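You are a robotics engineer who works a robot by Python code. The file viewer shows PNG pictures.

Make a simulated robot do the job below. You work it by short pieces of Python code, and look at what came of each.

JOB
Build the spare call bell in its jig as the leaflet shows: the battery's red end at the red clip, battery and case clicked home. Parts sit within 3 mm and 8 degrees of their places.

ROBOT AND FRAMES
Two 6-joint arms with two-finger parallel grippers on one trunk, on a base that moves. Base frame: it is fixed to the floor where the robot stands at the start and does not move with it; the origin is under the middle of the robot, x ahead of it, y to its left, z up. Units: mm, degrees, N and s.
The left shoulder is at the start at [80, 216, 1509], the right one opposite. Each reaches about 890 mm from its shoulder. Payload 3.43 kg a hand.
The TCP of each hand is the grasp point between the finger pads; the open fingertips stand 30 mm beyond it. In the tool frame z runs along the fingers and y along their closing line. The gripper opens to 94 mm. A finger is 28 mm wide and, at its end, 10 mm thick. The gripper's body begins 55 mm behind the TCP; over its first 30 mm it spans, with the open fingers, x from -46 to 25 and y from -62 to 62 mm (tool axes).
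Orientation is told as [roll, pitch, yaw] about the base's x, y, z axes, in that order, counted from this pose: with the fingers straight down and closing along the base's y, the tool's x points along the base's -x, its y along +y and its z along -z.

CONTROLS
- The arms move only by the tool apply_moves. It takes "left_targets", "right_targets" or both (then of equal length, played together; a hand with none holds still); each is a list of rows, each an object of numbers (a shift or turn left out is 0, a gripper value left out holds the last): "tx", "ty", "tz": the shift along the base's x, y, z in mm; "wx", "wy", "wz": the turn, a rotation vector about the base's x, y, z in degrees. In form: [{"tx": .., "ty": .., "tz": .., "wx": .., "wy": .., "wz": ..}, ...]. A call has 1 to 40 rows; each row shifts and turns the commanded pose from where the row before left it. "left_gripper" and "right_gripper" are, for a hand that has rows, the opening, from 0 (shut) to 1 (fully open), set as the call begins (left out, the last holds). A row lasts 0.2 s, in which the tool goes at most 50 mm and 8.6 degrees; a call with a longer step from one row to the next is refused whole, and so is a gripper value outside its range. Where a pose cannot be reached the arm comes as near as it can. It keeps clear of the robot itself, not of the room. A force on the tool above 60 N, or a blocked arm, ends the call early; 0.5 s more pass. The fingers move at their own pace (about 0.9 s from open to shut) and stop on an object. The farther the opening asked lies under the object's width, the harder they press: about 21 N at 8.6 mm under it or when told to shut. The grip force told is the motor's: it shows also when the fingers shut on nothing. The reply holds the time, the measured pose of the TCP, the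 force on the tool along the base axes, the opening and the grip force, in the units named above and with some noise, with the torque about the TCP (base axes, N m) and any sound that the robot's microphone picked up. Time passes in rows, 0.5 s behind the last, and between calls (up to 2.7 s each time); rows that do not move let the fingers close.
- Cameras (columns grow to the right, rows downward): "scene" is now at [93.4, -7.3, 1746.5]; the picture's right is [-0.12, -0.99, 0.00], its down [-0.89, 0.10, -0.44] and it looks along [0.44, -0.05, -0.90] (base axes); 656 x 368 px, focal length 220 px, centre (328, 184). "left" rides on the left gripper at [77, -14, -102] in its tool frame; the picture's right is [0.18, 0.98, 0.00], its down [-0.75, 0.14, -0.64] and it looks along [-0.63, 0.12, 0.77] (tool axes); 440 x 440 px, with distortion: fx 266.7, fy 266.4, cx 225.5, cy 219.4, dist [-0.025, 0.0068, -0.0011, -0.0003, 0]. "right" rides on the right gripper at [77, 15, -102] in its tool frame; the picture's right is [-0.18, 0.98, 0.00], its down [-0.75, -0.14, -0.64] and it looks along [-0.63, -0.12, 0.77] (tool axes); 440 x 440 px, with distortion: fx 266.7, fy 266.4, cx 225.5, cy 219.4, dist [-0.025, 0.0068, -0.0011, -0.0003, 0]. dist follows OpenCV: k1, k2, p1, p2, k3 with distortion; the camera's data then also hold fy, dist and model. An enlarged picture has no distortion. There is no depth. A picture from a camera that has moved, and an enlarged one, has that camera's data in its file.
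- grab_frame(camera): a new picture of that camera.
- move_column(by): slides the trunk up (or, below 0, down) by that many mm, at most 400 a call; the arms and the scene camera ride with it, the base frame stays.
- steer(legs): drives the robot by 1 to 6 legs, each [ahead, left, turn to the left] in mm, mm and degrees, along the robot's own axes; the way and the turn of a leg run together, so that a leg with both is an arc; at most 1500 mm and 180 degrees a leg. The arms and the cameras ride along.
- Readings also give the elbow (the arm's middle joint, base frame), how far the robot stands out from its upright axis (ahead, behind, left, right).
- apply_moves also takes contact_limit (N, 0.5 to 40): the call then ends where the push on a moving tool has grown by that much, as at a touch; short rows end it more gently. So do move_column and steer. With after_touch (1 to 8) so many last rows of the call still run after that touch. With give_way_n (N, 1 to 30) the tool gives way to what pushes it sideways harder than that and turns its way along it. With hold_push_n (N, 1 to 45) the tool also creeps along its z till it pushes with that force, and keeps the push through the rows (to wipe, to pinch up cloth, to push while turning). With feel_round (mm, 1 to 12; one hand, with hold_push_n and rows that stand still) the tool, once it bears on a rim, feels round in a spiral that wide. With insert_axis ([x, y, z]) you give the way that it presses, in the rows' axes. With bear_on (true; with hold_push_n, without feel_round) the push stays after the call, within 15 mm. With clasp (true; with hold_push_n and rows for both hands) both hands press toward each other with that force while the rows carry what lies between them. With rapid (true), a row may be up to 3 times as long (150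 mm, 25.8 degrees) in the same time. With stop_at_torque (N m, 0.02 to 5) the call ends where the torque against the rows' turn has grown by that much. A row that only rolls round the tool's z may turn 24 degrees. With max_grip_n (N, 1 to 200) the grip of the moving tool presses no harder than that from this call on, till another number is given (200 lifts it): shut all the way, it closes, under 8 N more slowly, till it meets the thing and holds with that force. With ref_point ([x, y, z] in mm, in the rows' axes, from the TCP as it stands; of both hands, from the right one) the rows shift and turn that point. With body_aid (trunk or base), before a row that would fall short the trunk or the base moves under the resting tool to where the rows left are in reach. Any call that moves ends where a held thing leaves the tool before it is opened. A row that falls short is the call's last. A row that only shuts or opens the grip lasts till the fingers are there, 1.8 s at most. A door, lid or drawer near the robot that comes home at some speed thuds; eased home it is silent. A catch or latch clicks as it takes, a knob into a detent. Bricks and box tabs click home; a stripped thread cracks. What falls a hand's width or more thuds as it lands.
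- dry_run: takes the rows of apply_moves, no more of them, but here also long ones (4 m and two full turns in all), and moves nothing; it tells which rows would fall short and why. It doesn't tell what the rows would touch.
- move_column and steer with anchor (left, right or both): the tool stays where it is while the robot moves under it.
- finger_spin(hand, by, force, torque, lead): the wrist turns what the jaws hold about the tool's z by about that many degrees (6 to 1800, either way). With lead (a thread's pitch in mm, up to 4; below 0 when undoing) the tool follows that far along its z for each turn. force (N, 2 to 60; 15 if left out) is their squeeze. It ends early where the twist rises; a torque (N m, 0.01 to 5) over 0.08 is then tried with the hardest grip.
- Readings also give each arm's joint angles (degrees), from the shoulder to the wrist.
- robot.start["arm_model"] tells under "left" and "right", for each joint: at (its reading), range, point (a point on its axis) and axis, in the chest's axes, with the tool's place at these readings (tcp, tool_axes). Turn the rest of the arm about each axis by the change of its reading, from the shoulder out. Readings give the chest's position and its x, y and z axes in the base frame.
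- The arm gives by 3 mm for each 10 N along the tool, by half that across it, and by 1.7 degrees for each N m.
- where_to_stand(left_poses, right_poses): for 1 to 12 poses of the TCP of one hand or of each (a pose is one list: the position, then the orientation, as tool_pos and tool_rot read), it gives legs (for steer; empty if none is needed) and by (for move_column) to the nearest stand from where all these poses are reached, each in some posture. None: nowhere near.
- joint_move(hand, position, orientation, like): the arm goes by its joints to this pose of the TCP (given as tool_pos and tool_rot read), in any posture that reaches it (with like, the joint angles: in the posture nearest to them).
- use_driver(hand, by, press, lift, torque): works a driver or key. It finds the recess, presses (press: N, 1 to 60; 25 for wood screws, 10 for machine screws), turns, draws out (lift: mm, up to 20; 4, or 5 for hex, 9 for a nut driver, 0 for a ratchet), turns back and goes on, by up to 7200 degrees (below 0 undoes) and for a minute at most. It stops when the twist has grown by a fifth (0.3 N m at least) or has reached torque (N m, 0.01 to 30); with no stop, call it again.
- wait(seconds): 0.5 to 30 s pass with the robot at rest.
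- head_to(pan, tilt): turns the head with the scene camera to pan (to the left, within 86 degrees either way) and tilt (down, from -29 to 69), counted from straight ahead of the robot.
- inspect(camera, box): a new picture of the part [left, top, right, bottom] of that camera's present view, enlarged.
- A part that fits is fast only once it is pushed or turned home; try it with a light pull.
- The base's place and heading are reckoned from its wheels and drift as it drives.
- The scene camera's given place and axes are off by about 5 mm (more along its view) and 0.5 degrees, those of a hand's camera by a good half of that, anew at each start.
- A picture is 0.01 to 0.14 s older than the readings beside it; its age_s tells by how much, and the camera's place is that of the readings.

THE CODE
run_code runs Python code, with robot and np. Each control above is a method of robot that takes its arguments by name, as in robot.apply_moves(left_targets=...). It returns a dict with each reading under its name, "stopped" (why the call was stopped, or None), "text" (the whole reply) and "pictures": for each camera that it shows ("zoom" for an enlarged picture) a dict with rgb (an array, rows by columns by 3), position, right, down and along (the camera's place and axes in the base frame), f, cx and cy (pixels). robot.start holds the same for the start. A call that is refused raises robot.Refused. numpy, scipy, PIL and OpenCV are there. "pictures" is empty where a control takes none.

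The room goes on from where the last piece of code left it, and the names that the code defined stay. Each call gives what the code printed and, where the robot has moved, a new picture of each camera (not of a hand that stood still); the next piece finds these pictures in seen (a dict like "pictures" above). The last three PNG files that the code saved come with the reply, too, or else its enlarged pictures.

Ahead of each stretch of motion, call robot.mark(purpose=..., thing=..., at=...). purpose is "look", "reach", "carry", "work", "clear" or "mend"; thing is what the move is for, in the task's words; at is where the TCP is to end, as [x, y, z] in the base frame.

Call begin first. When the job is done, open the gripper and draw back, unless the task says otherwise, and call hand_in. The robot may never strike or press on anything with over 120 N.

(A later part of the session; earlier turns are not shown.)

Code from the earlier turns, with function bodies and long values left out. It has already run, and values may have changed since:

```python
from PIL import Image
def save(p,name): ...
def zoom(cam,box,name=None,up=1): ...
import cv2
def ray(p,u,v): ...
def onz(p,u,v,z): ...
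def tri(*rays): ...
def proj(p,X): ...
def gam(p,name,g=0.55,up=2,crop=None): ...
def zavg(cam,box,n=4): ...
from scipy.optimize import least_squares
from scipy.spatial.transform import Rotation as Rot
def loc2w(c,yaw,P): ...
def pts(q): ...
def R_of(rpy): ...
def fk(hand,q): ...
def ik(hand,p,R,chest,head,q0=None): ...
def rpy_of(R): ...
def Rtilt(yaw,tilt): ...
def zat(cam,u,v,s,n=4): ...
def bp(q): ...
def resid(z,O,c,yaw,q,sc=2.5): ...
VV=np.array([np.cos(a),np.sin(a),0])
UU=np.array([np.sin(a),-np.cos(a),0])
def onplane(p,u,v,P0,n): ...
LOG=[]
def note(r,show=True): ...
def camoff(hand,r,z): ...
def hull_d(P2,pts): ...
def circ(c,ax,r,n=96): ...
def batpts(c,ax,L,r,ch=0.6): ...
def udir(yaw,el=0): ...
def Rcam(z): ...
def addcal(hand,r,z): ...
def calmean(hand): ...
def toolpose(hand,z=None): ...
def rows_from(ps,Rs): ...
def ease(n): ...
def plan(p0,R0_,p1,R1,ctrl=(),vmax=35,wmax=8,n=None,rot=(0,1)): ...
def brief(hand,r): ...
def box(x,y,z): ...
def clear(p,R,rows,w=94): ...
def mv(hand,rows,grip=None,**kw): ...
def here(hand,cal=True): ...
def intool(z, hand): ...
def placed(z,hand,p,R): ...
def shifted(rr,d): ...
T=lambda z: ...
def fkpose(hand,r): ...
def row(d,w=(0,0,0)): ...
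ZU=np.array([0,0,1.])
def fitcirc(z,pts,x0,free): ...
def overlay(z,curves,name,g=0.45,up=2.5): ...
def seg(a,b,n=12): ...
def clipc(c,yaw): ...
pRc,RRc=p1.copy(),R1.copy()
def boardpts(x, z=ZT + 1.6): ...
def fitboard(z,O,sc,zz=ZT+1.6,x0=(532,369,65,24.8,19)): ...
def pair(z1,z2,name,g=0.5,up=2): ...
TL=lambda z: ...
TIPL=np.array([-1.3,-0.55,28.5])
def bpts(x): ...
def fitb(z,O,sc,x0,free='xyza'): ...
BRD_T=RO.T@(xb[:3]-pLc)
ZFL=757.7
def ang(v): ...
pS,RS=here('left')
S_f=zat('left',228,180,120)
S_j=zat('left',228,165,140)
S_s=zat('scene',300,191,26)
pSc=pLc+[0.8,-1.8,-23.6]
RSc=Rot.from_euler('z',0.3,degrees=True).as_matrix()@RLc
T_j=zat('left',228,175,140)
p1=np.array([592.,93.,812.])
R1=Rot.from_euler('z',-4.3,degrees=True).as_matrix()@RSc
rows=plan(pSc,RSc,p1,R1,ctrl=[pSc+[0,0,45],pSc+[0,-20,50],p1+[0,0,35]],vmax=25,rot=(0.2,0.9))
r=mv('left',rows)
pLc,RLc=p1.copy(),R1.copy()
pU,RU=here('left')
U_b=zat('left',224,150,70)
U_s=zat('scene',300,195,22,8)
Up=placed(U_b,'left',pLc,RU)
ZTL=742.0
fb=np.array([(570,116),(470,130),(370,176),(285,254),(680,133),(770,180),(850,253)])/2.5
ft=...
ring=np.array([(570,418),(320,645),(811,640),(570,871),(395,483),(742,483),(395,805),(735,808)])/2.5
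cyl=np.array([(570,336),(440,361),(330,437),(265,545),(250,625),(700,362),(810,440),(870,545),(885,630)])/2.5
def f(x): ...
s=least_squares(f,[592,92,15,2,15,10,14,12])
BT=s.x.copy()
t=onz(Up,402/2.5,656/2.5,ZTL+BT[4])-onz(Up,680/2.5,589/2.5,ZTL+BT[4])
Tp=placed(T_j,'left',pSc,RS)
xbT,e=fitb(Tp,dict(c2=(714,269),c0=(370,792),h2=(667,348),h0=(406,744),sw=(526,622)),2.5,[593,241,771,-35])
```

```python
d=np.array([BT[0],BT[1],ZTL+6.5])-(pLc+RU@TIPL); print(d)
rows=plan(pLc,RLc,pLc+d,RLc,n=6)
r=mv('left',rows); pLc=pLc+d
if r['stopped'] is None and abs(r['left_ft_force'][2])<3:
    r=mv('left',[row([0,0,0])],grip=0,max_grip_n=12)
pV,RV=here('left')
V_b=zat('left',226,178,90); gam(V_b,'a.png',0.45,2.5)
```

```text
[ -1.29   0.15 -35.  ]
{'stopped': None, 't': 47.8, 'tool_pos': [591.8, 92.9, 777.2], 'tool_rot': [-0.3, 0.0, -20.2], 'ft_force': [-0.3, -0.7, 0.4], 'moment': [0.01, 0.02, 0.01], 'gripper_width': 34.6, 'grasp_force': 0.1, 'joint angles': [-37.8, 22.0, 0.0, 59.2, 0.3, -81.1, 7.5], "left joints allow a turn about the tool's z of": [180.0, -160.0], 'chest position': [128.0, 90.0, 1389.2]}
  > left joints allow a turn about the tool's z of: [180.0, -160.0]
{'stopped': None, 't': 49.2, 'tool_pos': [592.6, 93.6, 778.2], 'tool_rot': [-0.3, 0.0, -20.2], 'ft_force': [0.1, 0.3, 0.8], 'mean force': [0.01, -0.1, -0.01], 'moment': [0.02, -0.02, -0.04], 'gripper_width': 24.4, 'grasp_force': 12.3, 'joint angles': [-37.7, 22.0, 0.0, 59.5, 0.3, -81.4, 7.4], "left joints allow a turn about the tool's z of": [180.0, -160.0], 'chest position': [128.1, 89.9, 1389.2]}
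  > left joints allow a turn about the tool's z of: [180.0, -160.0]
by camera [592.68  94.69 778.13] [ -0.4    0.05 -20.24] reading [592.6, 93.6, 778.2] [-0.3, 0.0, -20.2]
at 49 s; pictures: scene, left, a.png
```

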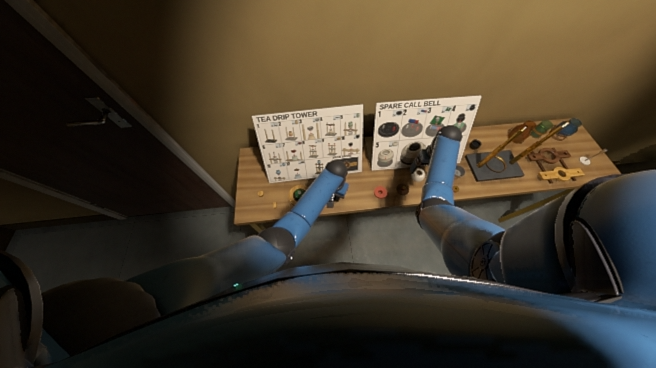

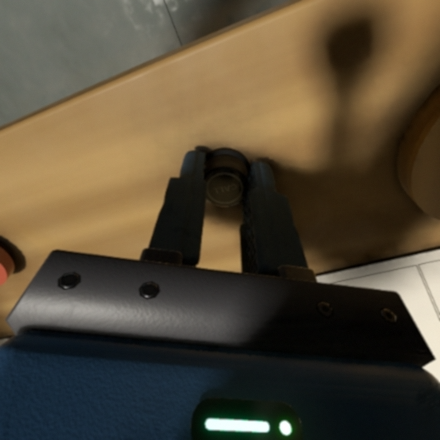

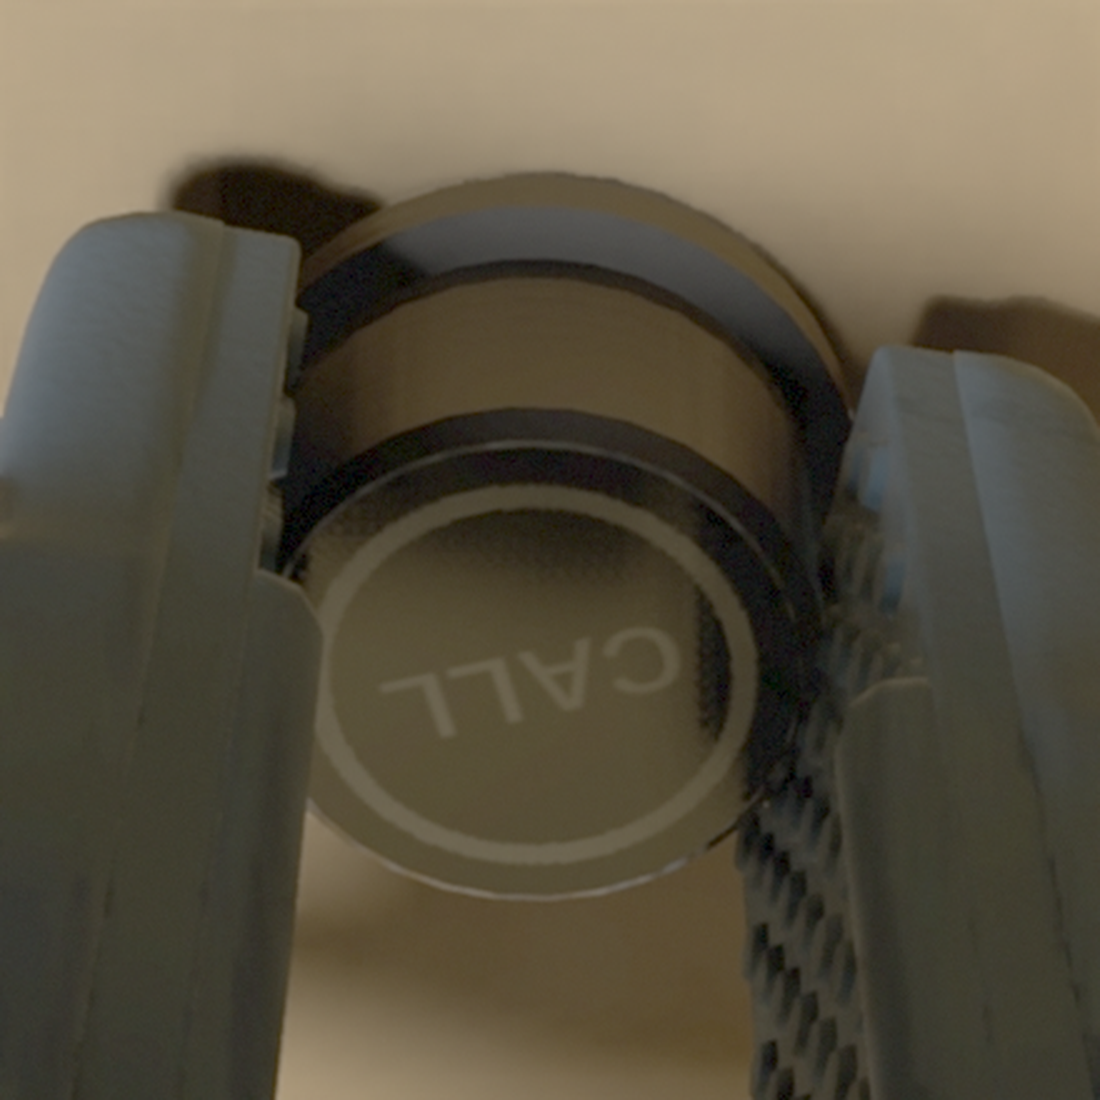

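```python
Vp=placed(V_b,'left',pLc,RV)
fbV=np.array([(550,171),(460,181),(385,208),(640,186),(730,229),(800,295)])/2.5
ftV=np.array([(540,204),(440,219),(360,257),(302,303),(640,222),(730,268),(800,335),(848,412)])/2.5
ringV=np.array([(530,483),(758,680),(532,865),(372,541),(690,541),(380,815),(690,812)])/2.5
def fitbtn(z,fb,ft,ring,x0,freez=False):
    def f(x):
        zz=x[2] if freez else x0[2]; C=lambda h,r:proj(z,circ([x[0],x[1],zz+h],ZU,r,180))
        return np.r_[hull_d(C(0,BT[2]),fb),hull_d(C(BT[3],BT[2]),ft),hull_d(C(BT[4],BT[5]),ring)]
    s=least_squares(f,x0); return s.x,s.fun.round(1)
xv,e=fitbtn(Vp,fbV,ftV,ringV,[592,92,ZTL]); print(xv,e); print(fitbtn(Vp,fbV,ftV,ringV,[592,92,ZTL],True))
BTN_T=RV.T@(np.r_[xv[:2],ZTL]-pLc); print(BTN_T)
R1=RSc; p1=np.array([593.0,241.0,789])-R1@BTN_T
rows=plan(pLc,RLc,p1,R1,ctrl=[pLc+[0,0,70],p1+[0,-50,35],p1+[0,0,25]],vmax=25,rot=(0.1,0.9)); print(len(rows),p1)
pp=pLc+RLc@BTN_T
for q in rows: pp=pp+[q['tx'],q['ty'],q['tz']]; print(pp,end=' ')
robot.mark(purpose='carry',thing='button',at=[float(v) for v in p1-[0,0,14]])
r=mv('left',rows); pLc,RLc=p1.copy(),R1.copy()
pW,RW=here('left')
W_b=zat('left',226,178,90); gam(W_b,'a.png',0.45,2.5)
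W_j=zat('left',228,160,140); gam(W_j,'b.png',0.5,2.5)
W_s=zat('scene',300,191,26); gam(W_s,'c.png',0.55,2)
```

```text
[591.45  91.98 742.  ] [ 3.1  2.2  1.4  3.1  2.4  1.3  1.2  0.1 -1.8 -2.8  0.1 -1.5 -2.4 -0.3
 -1.6 -1.   1.2 -1.8 -2.6  1.4  0.5]
(array([591.07,  92.02, 742.76]), array([ 2.9,  1.9,  1. ,  2.8,  2.2,  1.1,  1. , -0.2, -2.2, -3.3, -0.1,
       -1.7, -2.6, -0.6, -1.1, -1.3, -0.1, -1.8, -2.2,  0.1, -0.5]))
[-1.13 -0.6  35.  ]
11 [592.1  242.03 824.  ]
[591.53  92.34 748.08] [591.57  94.78 759.99] [591.68 103.12 776.15] [591.9  120.87 792.65] [592.15 142.63 803.49] [592.39 166.13 809.79] [592.62 190.35 812.14] [592.8  214.57 810.05] [592.89 231.62 803.75] [592.92 239.75 794.93] [592.92 240.94 789.  ] {'stopped': None, 't': 51.9, 'tool_pos': [593.2, 243.2, 825.1], 'tool_rot': [0.0, 0.1, -15.8], 'ft_force': [0.4, 0.4, 0.0], 'moment': [0.01, -0.02, 0.0], 'gripper_width': 24.4, 'grasp_force': 12.5, 'joint angles': [-20.0, 12.0, 0.0, 82.4, 0.1, -94.4, -6.0], "left joints allow a turn about the tool's z of": [160.0, -170.0], 'chest position': [128.0, 89.9, 1389.2]}
  > left joints allow a turn about the tool's z of: [160.0, -170.0]
by camera [594.35 244.35 824.89] [  0.04   0.02 -15.89] reading [593.2, 243.2, 825.1] [0.0, 0.1, -15.8]
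at 52 s; pictures: scene, left, a.png, b.png, c.png
```

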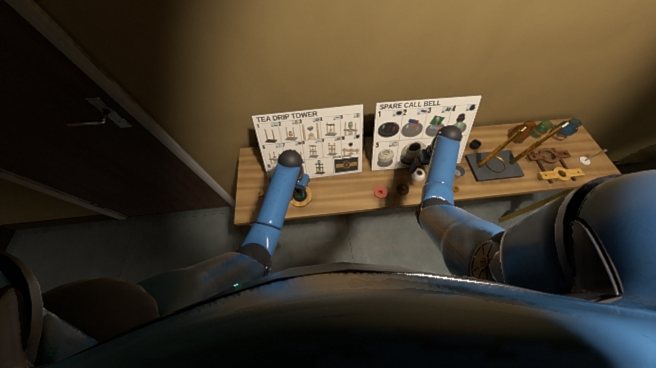

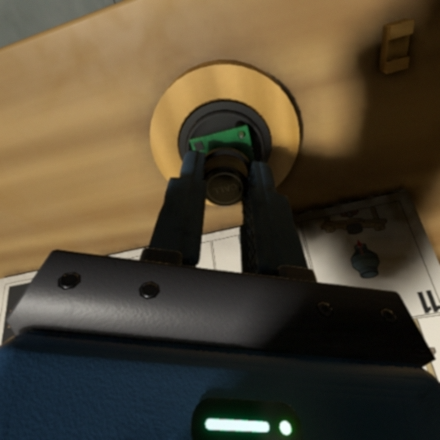

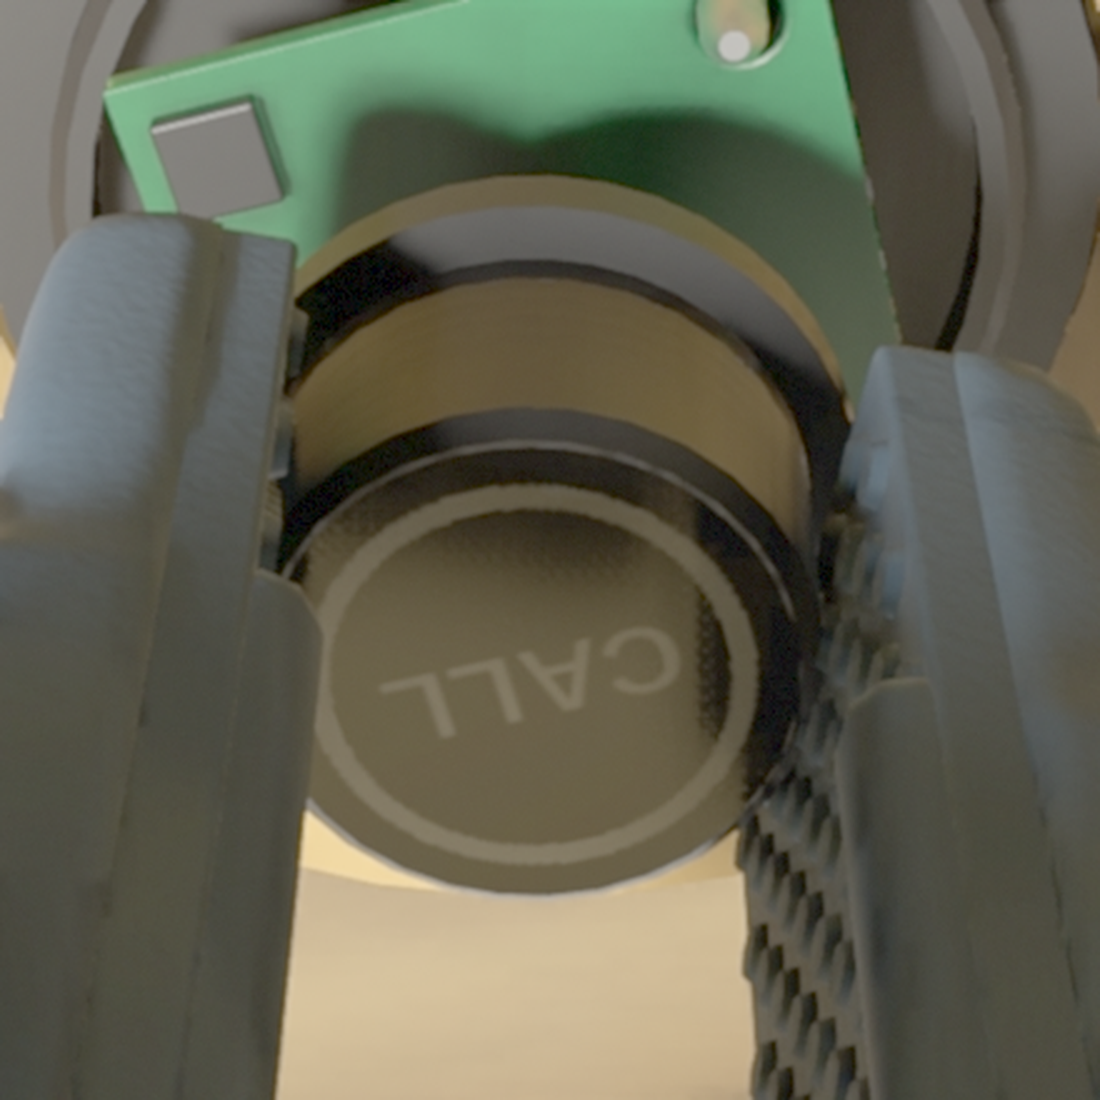

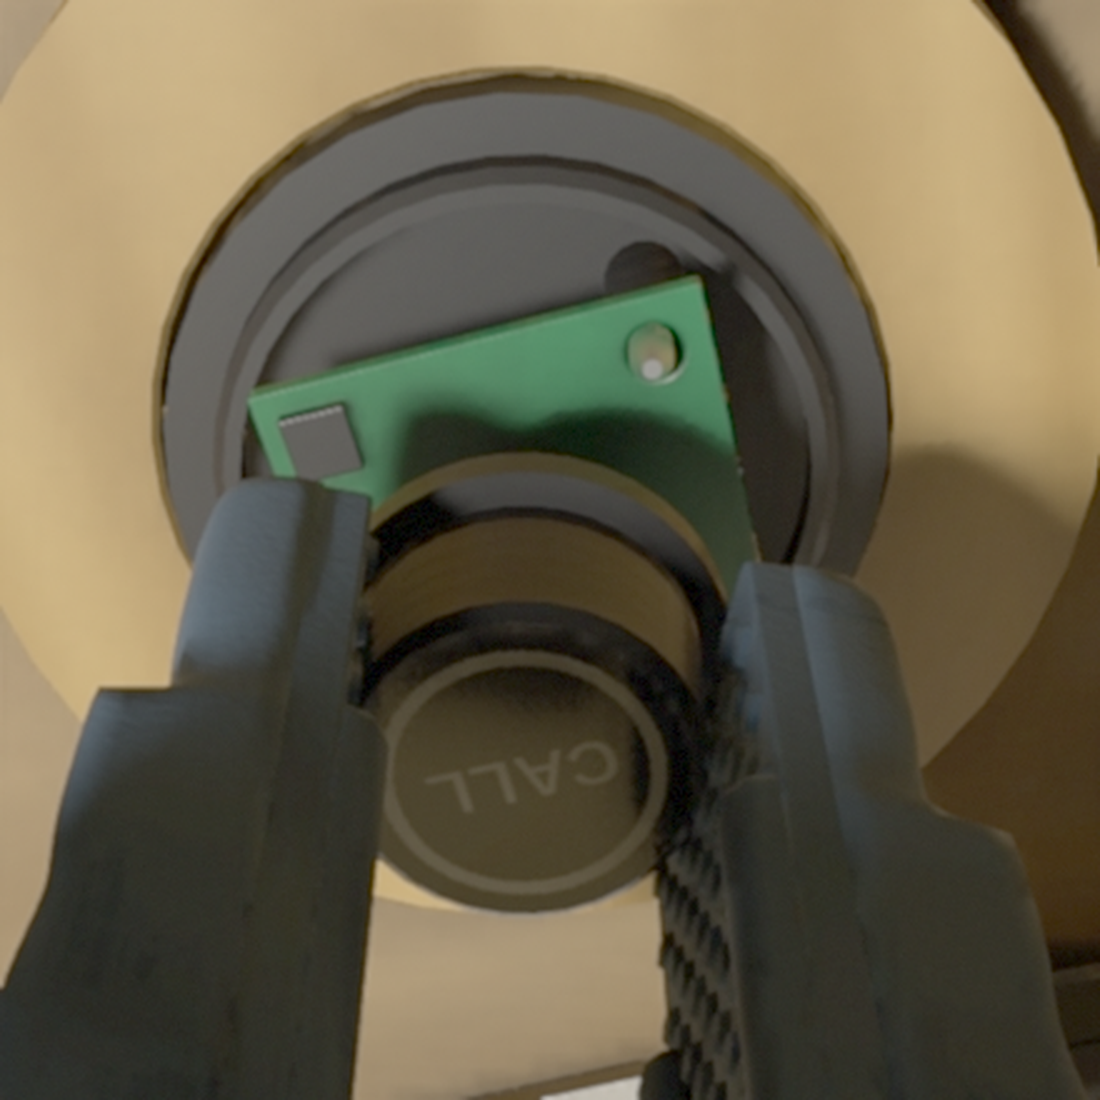

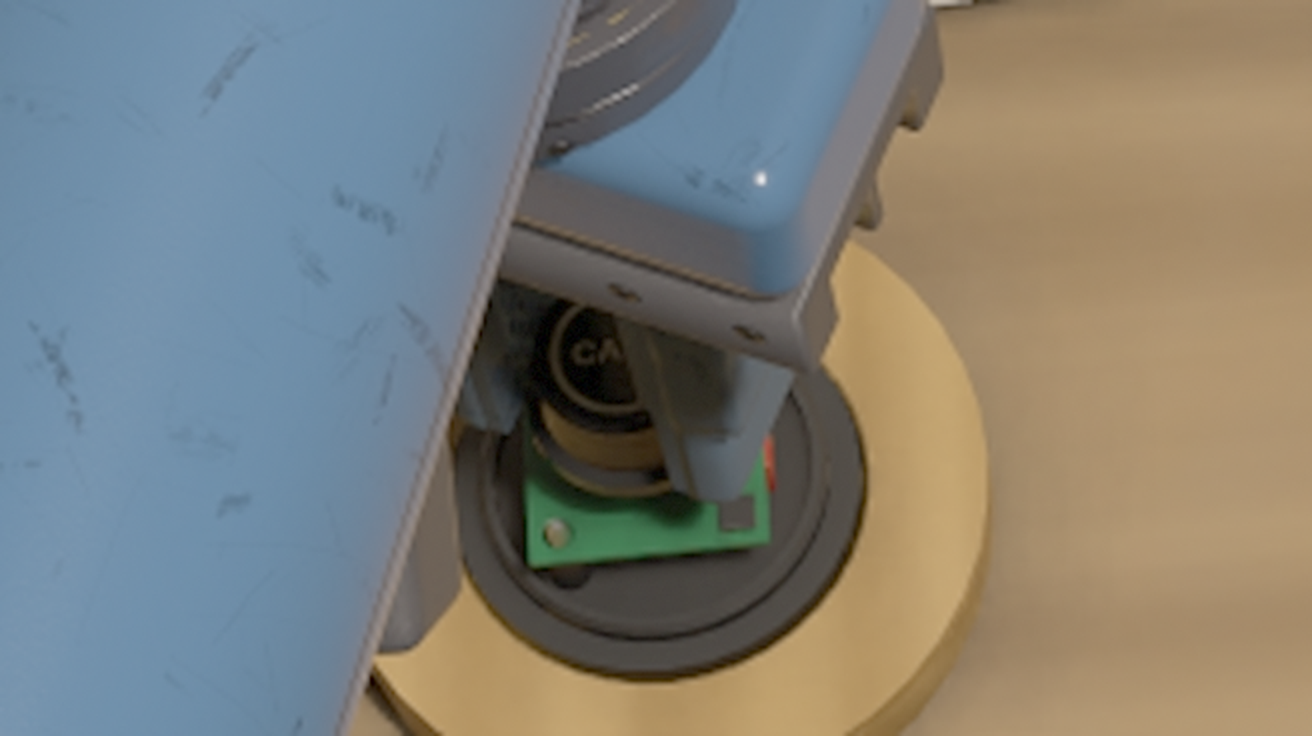

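```python
Wp=placed(W_j,'left',pLc,RW)
OW=dict(c2=(700,282),c3=(248,399),h2=(656,356))
print(fitb(Wp,OW,2.5,[593,241,772.2,-35],'xya'),fitb(Wp,OW,2.5,[593,241,772.2,-35]))
oW=np.array([(520,90),(420,106),(320,152),(235,232),(180,330),(162,420),(170,500),(192,562),(640,107),(740,160),(820,240),(872,335),(889,430),(880,505),(857,574)])/2.5
print(fitcirc(Wp,oW,[592,242,ZFL,31.0],'xy'),fitcirc(Wp,oW,[592,242,ZFL,31.0],'xyz')[0])
print('button',pLc+RW@BTN_T)
```

```text
(array([593.44, 241.31, 772.2 , -35.77]), array([-0.9,  1.5,  1.5, -0.3, -0.6, -1.4])) (array([592.54, 241.4 , 774.48, -35.73]), array([ 0.1,  1.1, -0.2,  0.2,  0.1, -1.3]))
(array([593.48, 241.02, 757.7 ,  31.  ]), array([ 0.68,  0.12, -0.07, -0.64,  0.34,  1.12,  0.83,  0.2 ,  0.89,
       -0.52, -1.12,  0.17,  0.97,  0.71,  1.23])) [593.29 241.04 758.42  31.  ]
button [593.02 241.17 789.  ]
at 52 s; pictures: none, as the robot has not moved
```

```python
rows=[row([0.1,0.03,-1.8])]*3+[row([0,0,-0.8])]*14
r=mv('left',rows,contact_limit=2.0)
pX,RX=here('left'); dz=fkpose('left',r)[0]-fkpose('left',LOG[-2])[0]; print('fk',dz,'cam',pX-pW)
X_j=zat('left',228,160,140); gam(X_j,'b.png',0.5,2.5)
X_s=zat('scene',300,191,26); gam(X_s,'c.png',0.55,2)
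```

```text
{'stopped': "stopped in row 13 (left hand): the force on the tool changed by as much as was asked; the commanded pose now lies on the row's line, as far along as the tool got", 't': 55.0, 'tool_pos': [593.0, 242.6, 812.3], 'tool_rot': [0.0, 0.1, -15.8], 'ft_force': [-0.7, -0.1, 0.7], 'moment': [0.02, -0.02, -0.03], 'gripper_width': 24.4, 'grasp_force': 12.2, 'joint angles': [-20.0, 12.2, 0.0, 80.0, 0.1, -92.2, -6.0], "left joints allow a turn about the tool's z of": [160.0, -170.0], 'chest position': [127.9, 90.0, 1389.2]}
  > left joints allow a turn about the tool's z of: [160.0, -170.0]
  > stopped in row 13 (left hand): the force on the tool changed by as much as was asked; the commanded pose now lies on the row's line, as far along as the tool got
by camera [593.69 242.89 813.05] [ -0.02   0.03 -15.86] reading [593.0, 242.6, 812.3] [0.0, 0.1, -15.8]
fk [  0.44   0.02 -11.87] cam [ -0.66  -1.46 -11.84]
at 55 s; pictures: scene, left, b.png, c.png
```

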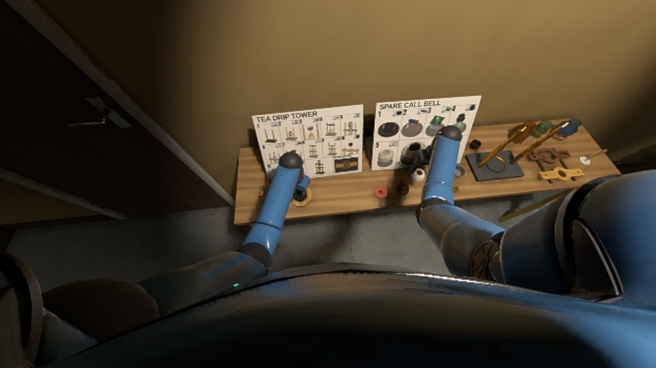

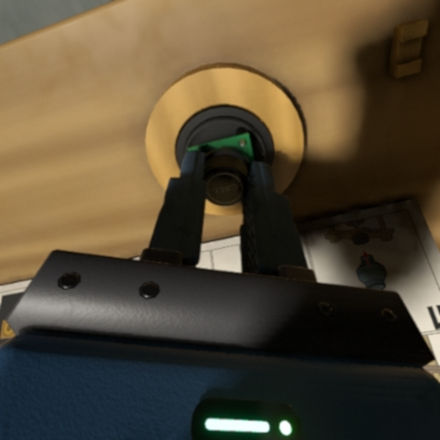

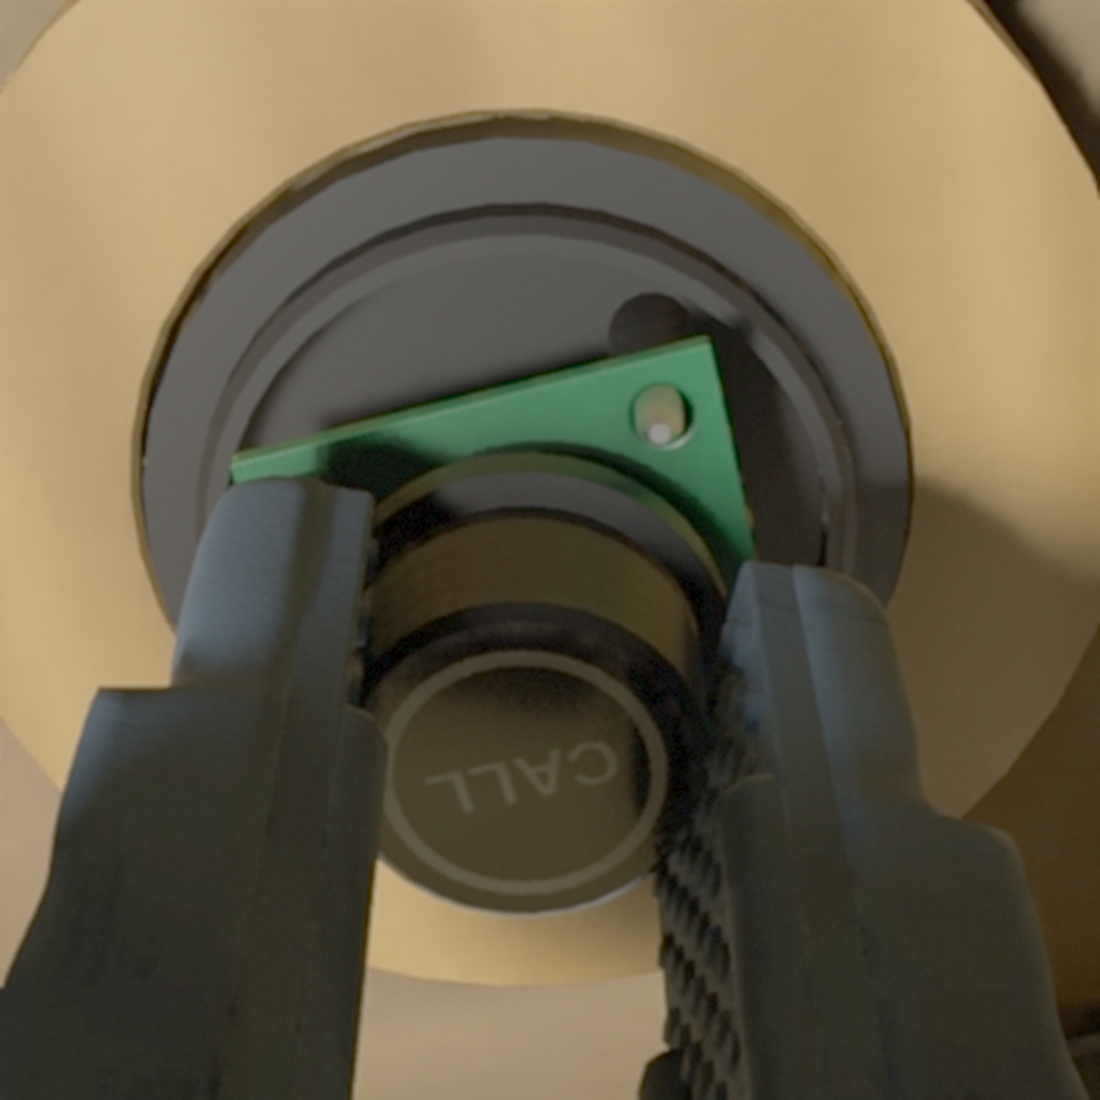

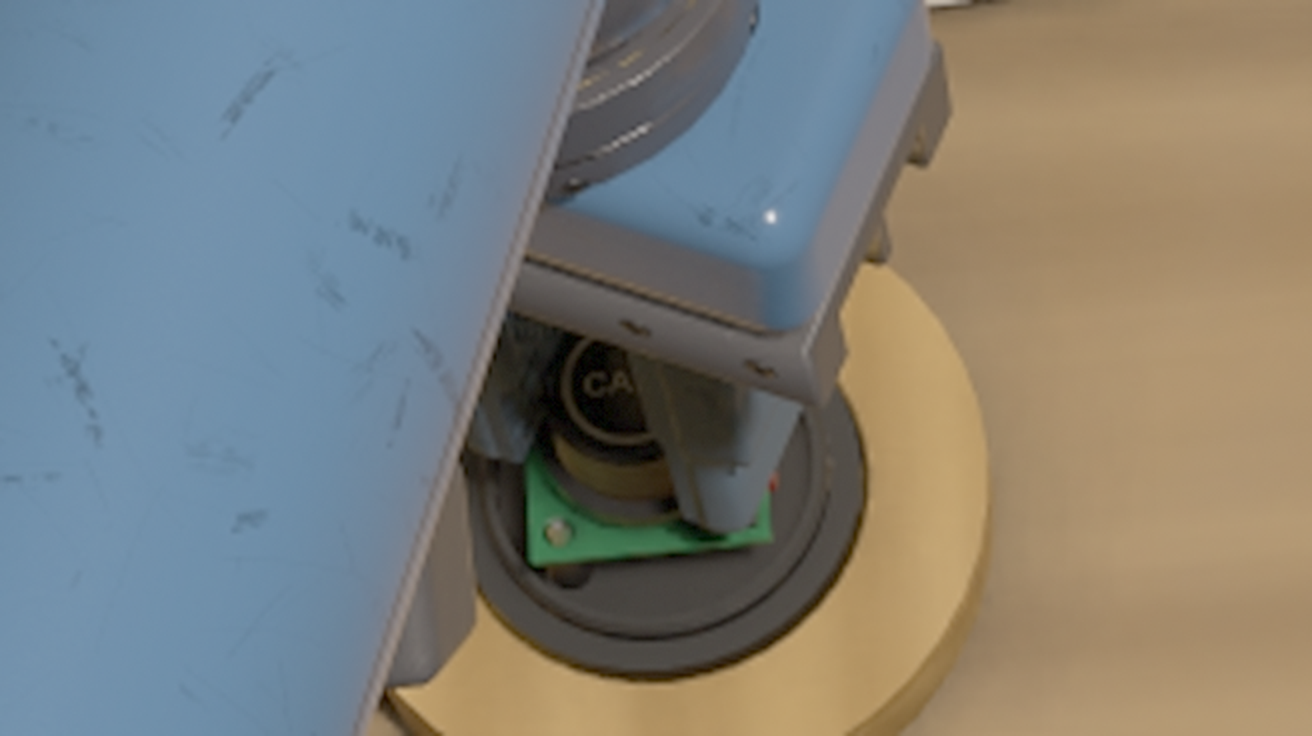

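```python
Y_c=zat('right',222,147,100); gam(Y_c,'a.png',0.9,2.5)
RP=np.array([q['right_tool_pos'] for q in LOG if q['t']>28]); RRr=np.array([q['right_tool_rot'] for q in LOG if q['t']>28]); print(RP.mean(0),RP.std(0),RRr.mean(0))
pY,RY=here('right')
```

```text
[ 719.34 -277.39  830.88] [0.1  0.25 0.57] [0.   0.   5.01]
by camera [ 718.73 -276.71  830.68] [ 0.16 -0.06  5.18] reading [719.2, -277.1, 830.3] [0.0, 0.0, 5.0]
at 55 s; pictures: a.png
```

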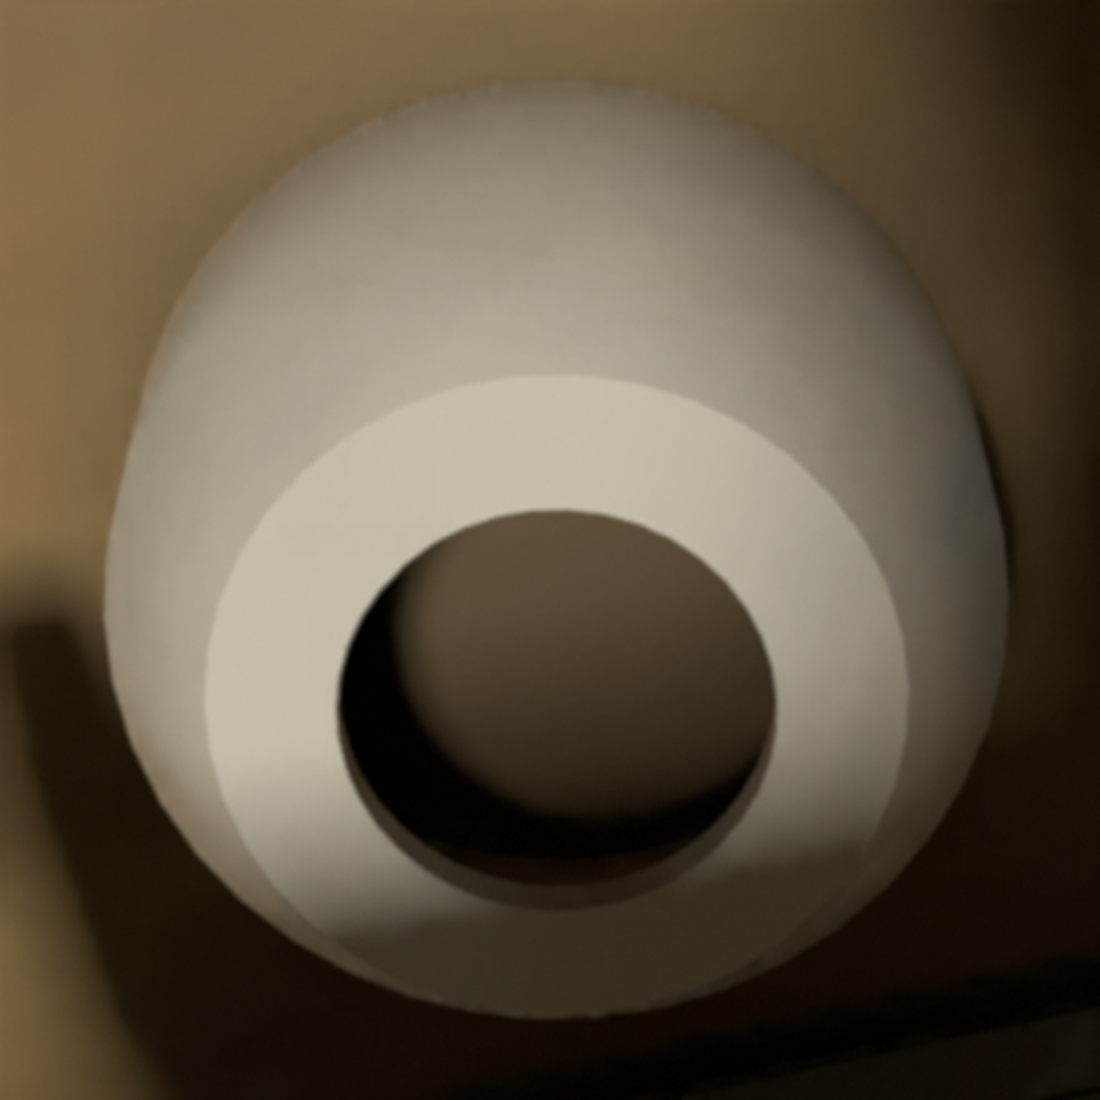

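```python
pRc=RP.mean(0); ZTR=738.5
Yp=placed(Y_c,'right',pRc,RY)
silY=np.array([(555,80),(440,95),(330,145),(230,227),(165,335),(128,460),(104,600),(118,715),(180,835),(290,935),(690,102),(800,160),(890,250),(955,360),(985,460),(1008,600),(995,710),(935,833),(840,922)])/2.5
topY=np.array([(555,374),(420,399),(300,474),(225,585),(205,700),(232,825),(310,922),(555,1019),(690,398),(810,470),(885,580),(909,700),(885,815)])/2.5
holY=np.array([(555,508),(440,541),(365,614),(336,710),(370,812),(450,884),(557,910),(665,883),(745,812),(778,710),(748,612),(670,538)])/2.5
def caseres(z,c,P,sil,top,hol):
    C=lambda h,r:proj(z,circ([c[0],c[1],c[2]+h],ZU,r,180))
    return np.r_[hull_d(np.vstack([C(0,P[0]),C(P[1],P[0]),C(P[2],P[3])]),sil),hull_d(C(P[2],P[3]),top),hull_d(C(P[2],P[4]),hol)]
s=least_squares(lambda x:caseres(Yp,[x[0],x[1],ZTR],x[2:],silY,topY,holY),[719,-278,30,20,32,21,13.5]); print(s.x,s.fun.round(1)); CS=s.x[2:].copy(); cC=np.r_[s.x[:2],ZTR]
TIPR=np.array([1.2,0,31.8]); print('tip',pRc+RY@TIPR)
Z_l=zat('scene',414,153,34,6); 
lean=np.radians(29.6); up_=VV*np.sin(lean)+ZU*np.cos(lean); nrm=np.cross(UU,up_)
P0=onplane(Z_l,328,184,np.array([801.4,-488.2,738]),nrm)
g=np.linspace(-90,90,900); X=P0+g[None,:,None]*UU-g[:,None,None]*up_
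uv=proj(Z_l,X.reshape(-1,3)).reshape(900,900,2).astype('float32')
Image.fromarray(cv2.remap(((Z_l['rgb']/255)**0.6*255).astype('uint8'),uv[...,0]-.5,uv[...,1]-.5,cv2.INTER_CUBIC)).save('b.png')
```

```text
[ 726.65 -280.69   29.23   18.79   29.33   21.92   13.69] [ 0.8  1.  -0.   1.   0.7  0.1  0.1  1.7  1.2 -0.6  0.3 -1.3 -2.9 -1.
  0.2 -0.3  0.6  0.4 -1.9  0.1 -0.4 -0.7 -1.  -1.2  0.5 -0.5  1.6  0.4
  1.1  0.1  0.   0.4  1.  -0.6 -1.1 -0.3 -1.  -0.1  0.3 -0.2 -0.2  0.8
  0.4  0.8]
tip [ 718.17 -277.41  799.07]
at 55 s; pictures: b.png
```

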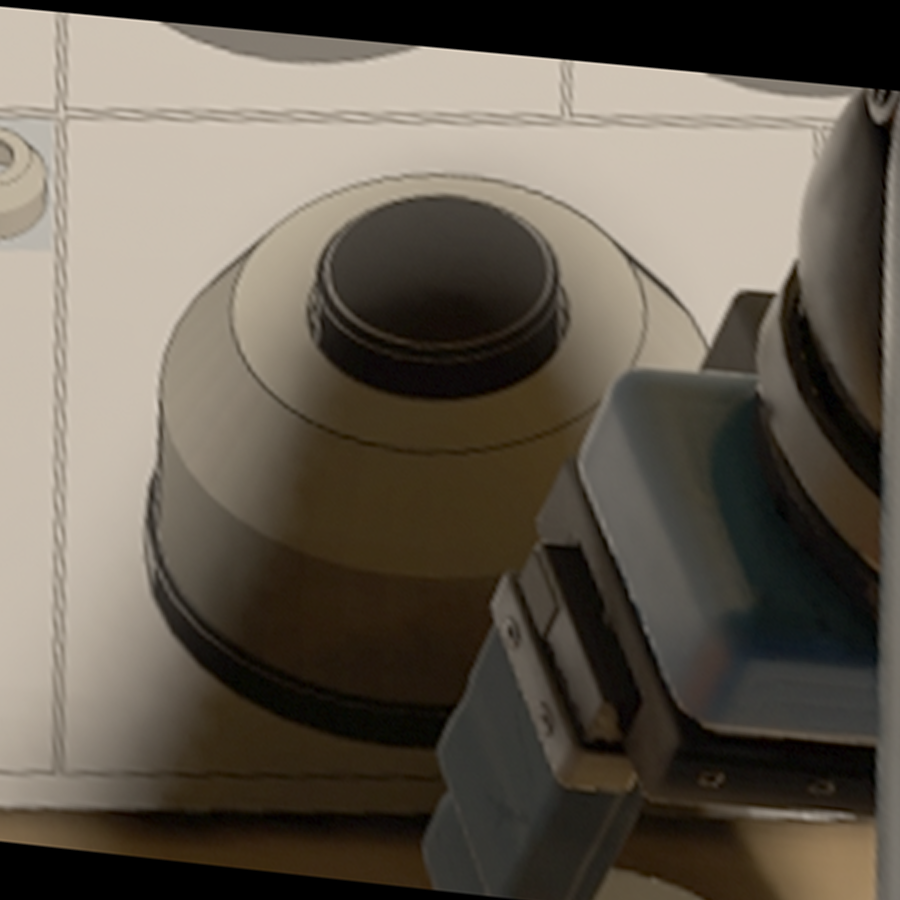

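```python
pXc=pLc+[0.3,0.1,-11.9]
p1=np.array([520.,432.,875.])
robot.mark(purpose='clear',thing='button',at=[float(v) for v in p1])
r=mv('left',[row([0,0,0])],grip=42)
rows=plan(pXc,RLc,p1,RLc,ctrl=[pXc+[0,0,50],pXc+[0,5,75],p1+[20,-50,5]],vmax=28); print(len(rows),rows[:3])
r=mv('left',rows); pLc=p1.copy()
pZ,RZ=here('left')
g=robot.grab_frame(camera='left')['pictures']['left']; uvj=proj(g,[594,242,775])[0]; print(uvj)
Z_j=zat('left',*uvj,110); gam(Z_j,'a.png',0.5,2.5)
Z_s=zat('scene',300,194,22,8); gam(Z_s,'c.png',0.6,2)
```

```text
{'stopped': None, 't': 55.8, 'tool_pos': [593.2, 242.6, 811.8], 'tool_rot': [0.0, 0.1, -15.8], 'ft_force': [-0.2, 0.2, -0.4], 'mean force': [0.07, 0.18, 0.31], 'moment': [-0.01, 0.01, 0.01], 'gripper_width': 42.4, 'grasp_force': 0.2, 'joint angles': [-20.1, 12.2, 0.0, 79.9, 0.1, -92.1, -6.0], "left joints allow a turn about the tool's z of": [160.0, -170.0], 'chest position': [128.1, 90.0, 1389.2]}
  > left joints allow a turn about the tool's z of: [160.0, -170.0]
12 [{'tx': -0.008533639346751443, 'ty': 0.056343290526598366, 'tz': 6.746815951527083, 'wx': 0.0, 'wy': 0.0, 'wz': 0.0}, {'tx': -0.2522229920544987, 'ty': 0.9279496315801055, 'tz': 13.451470883250522, 'wx': 0.0, 'wy': 0.0, 'wz': 0.0}, {'tx': -2.1699153720924187, 'ty': 6.488309919906527, 'tz': 18.85437986880663, 'wx': 0.0, 'wy': 0.0, 'wz': 0.0}]
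{'stopped': None, 't': 58.5, 'tool_pos': [520.5, 431.8, 876.7], 'tool_rot': [-0.1, 0.1, -15.8], 'ft_force': [0.2, -0.4, 0.4], 'moment': [0.03, -0.01, 0.02], 'gripper_width': 42.4, 'grasp_force': 0.2, 'joint angles': [8.1, 2.9, 0.0, 103.2, 0.2, -106.1, -34.1], "left joints allow a turn about the tool's z of": [130.0, -200.0], 'chest position': [128.0, 90.2, 1389.2]}
  > left joints allow a turn about the tool's z of: [130.0, -200.0]
by camera [521.85 433.31 876.04] [ -0.06   0.04 -15.95] reading [520.5, 431.8, 876.7] [-0.1, 0.1, -15.8]
[ 41.98 217.  ]
at 59 s; pictures: scene, left, a.png, c.png
```

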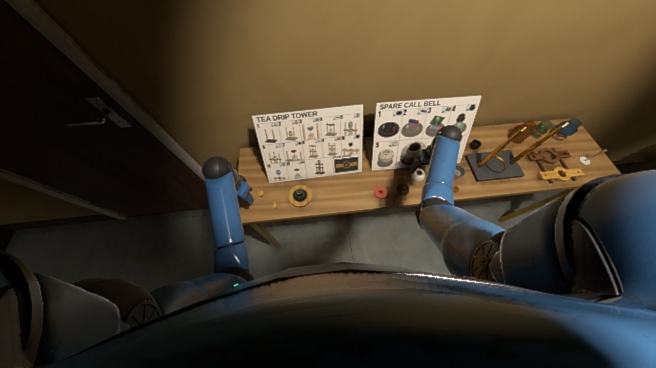

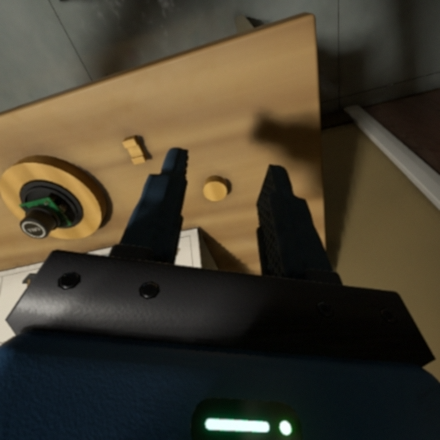

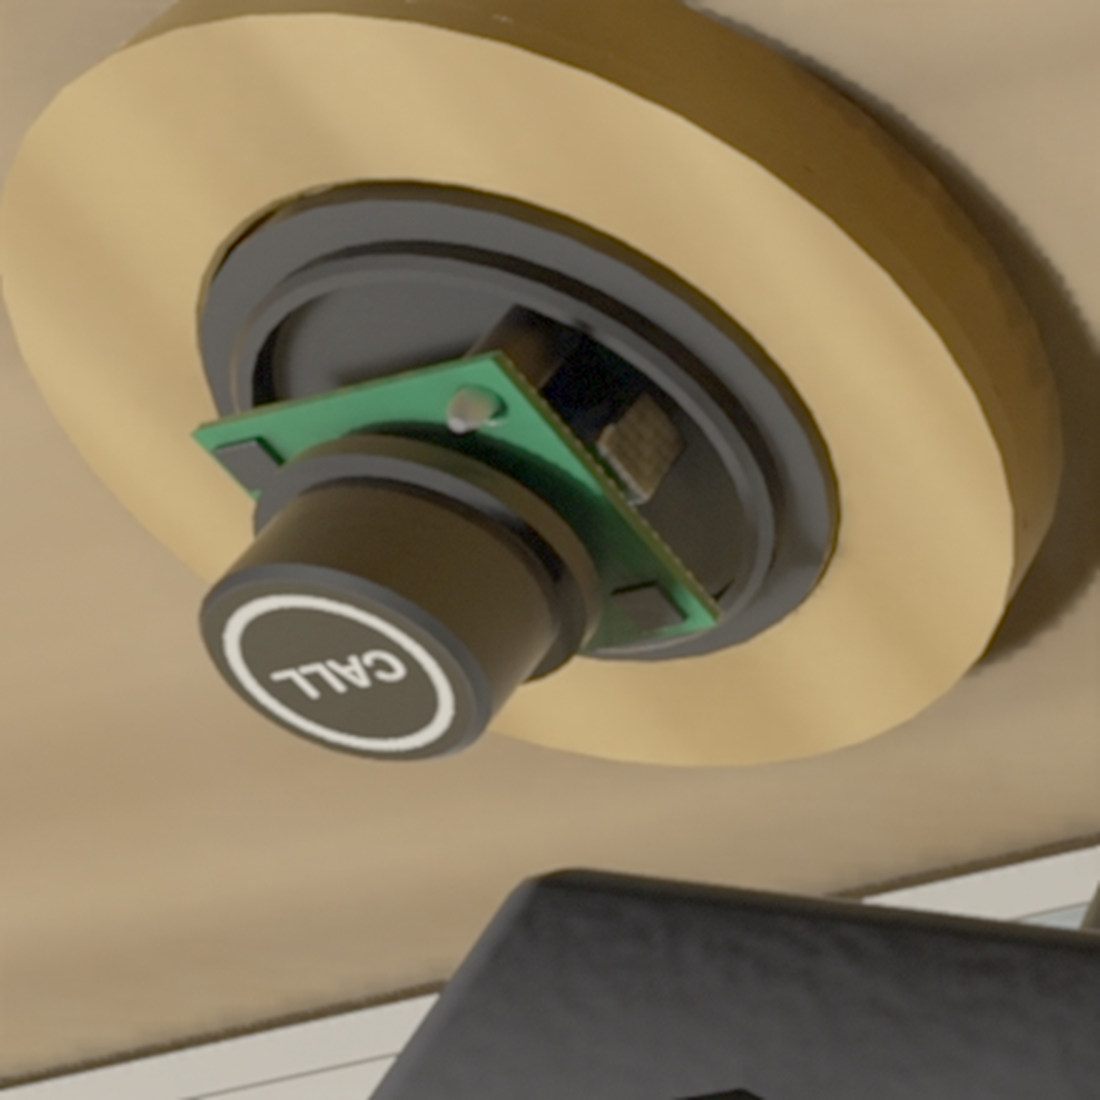

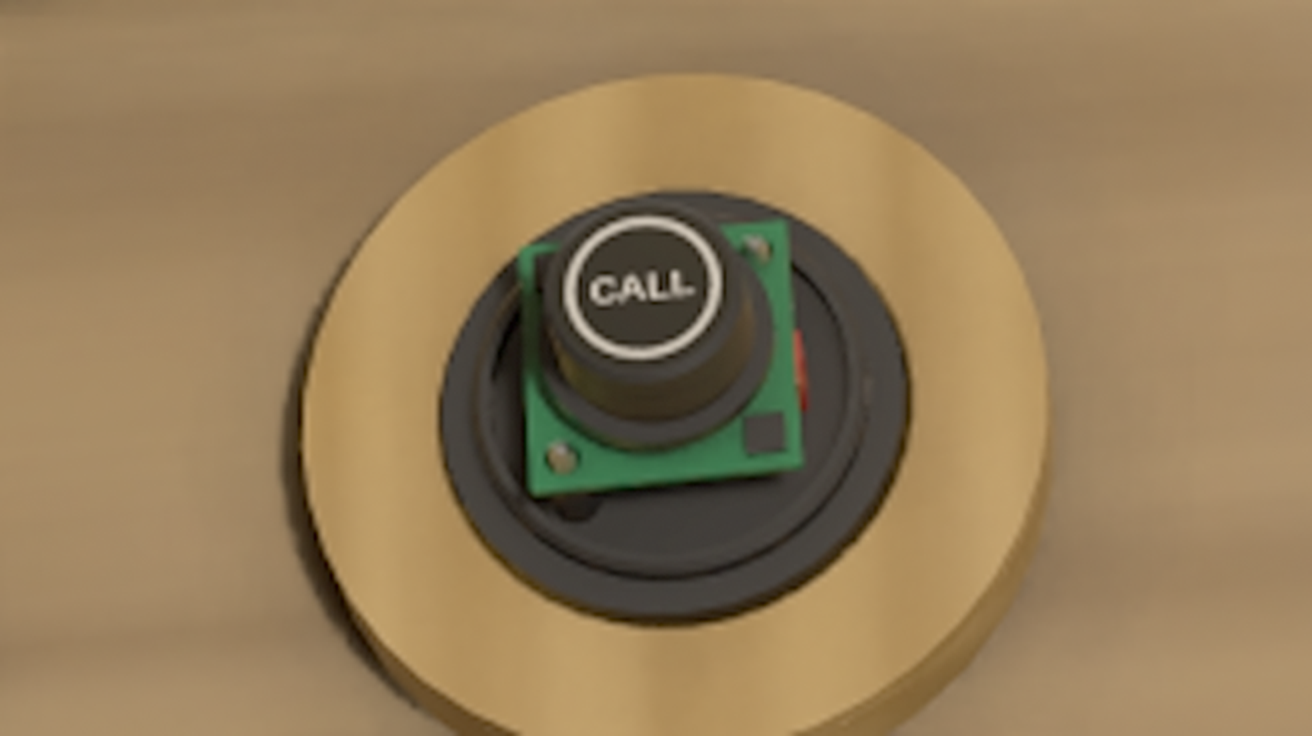

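```python
oZ=np.array([(380,198),(290,210),(225,258),(199,330),(215,405),(500,217),(620,265),(730,338),(805,425),(835,510),(815,585),(750,640),(660,660),(590,657)])/2.5
rgZ=np.array([(222,640),(290,593),(455,705),(385,751),(380,620),(290,720)])/2.5
b,e=fitcirc(Z_j,oZ,[594,242,ZFL,31],'xy'); print(b,e.round(1))
t,e=fitcirc(Z_j,rgZ,[594,242,ZFL+35.5,9.94],'xy'); print(t,e.round(1))
oS=np.array([(675,191),(439,415),(910,395),(665,617),(505,260),(845,255),(500,555),(835,555)])/2; rgS=np.array([(562,290),(722,285),(643,214),(641,360)])/2
b2,e=fitcirc(Z_s,oS,[594,242,ZFL,31],'xy'); print(b2,e.round(1)); t2,e=fitcirc(Z_s,rgS,[594,242,ZFL+35.5,9.94],'xy'); print(t2)
def rel(z,t,b): 
    d=t[:3]-z['position']; return (t[:3]-b[:3],d/np.linalg.norm(d))
print('button top rel. base',tri(rel(Z_j,t,b),rel(Z_s,t2,b2)))
d=cC+[0,0,6.5]-(pRc+RY@TIPR); print(d)
rows=plan(pRc,RRc,pRc+d,RRc,ctrl=[pRc+[d[0],d[1],-15]],n=7)
robot.mark(purpose='reach',thing='case',at=[float(v) for v in pRc+d])
r=mv('right',rows); pRc=pRc+d
pa,Ra=here('right')
a_c=zat('right',226,195,140); gam(a_c,'a.png',0.8,2.5)
```

```text
[594.28 243.21 757.7   31.  ] [-0.3  1.6  0.7 -0.1 -1.1 -2.1 -2.4 -0.8  0.7  1.8  0.2 -0.6 -1.1 -1.4]
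[594.74 243.28 793.2    9.94] [ 1.   0.9  1.1  1.  -0.3 -0.3]
[585.21 242.1  757.7   31.  ] [ 0.7  1.7  2.7 -0.1  2.8 -0.5  0.5  2.5]
[586.21 242.27 793.2    9.94]
button top rel. base (array([ 0.71,  0.08, 35.56]), [0.25, 0.25])
[  8.47  -3.28 -54.07]
{'stopped': None, 't': 60.3, 'tool_pos': [727.8, -281.0, 776.3], 'tool_rot': [0.0, 0.0, 5.0], 'ft_force': [-0.3, -0.2, -0.1], 'moment': [0.0, -0.01, 0.0], 'gripper_width': 78.5, 'grasp_force': 0.1, 'joint angles': [29.8, 30.0, 0.0, 46.1, 0.0, -76.1, -24.8], "right joints allow a turn about the tool's z of": [190.0, -140.0], 'chest position': [128.0, 90.1, 1389.2]}
  > right joints allow a turn about the tool's z of: [190.0, -140.0]
by camera [ 726.9  -280.89  776.29] [0.07 0.02 5.25] reading [727.8, -281.0, 776.3] [0.0, 0.0, 5.0]
at 60 s; pictures: scene, right, a.png
```

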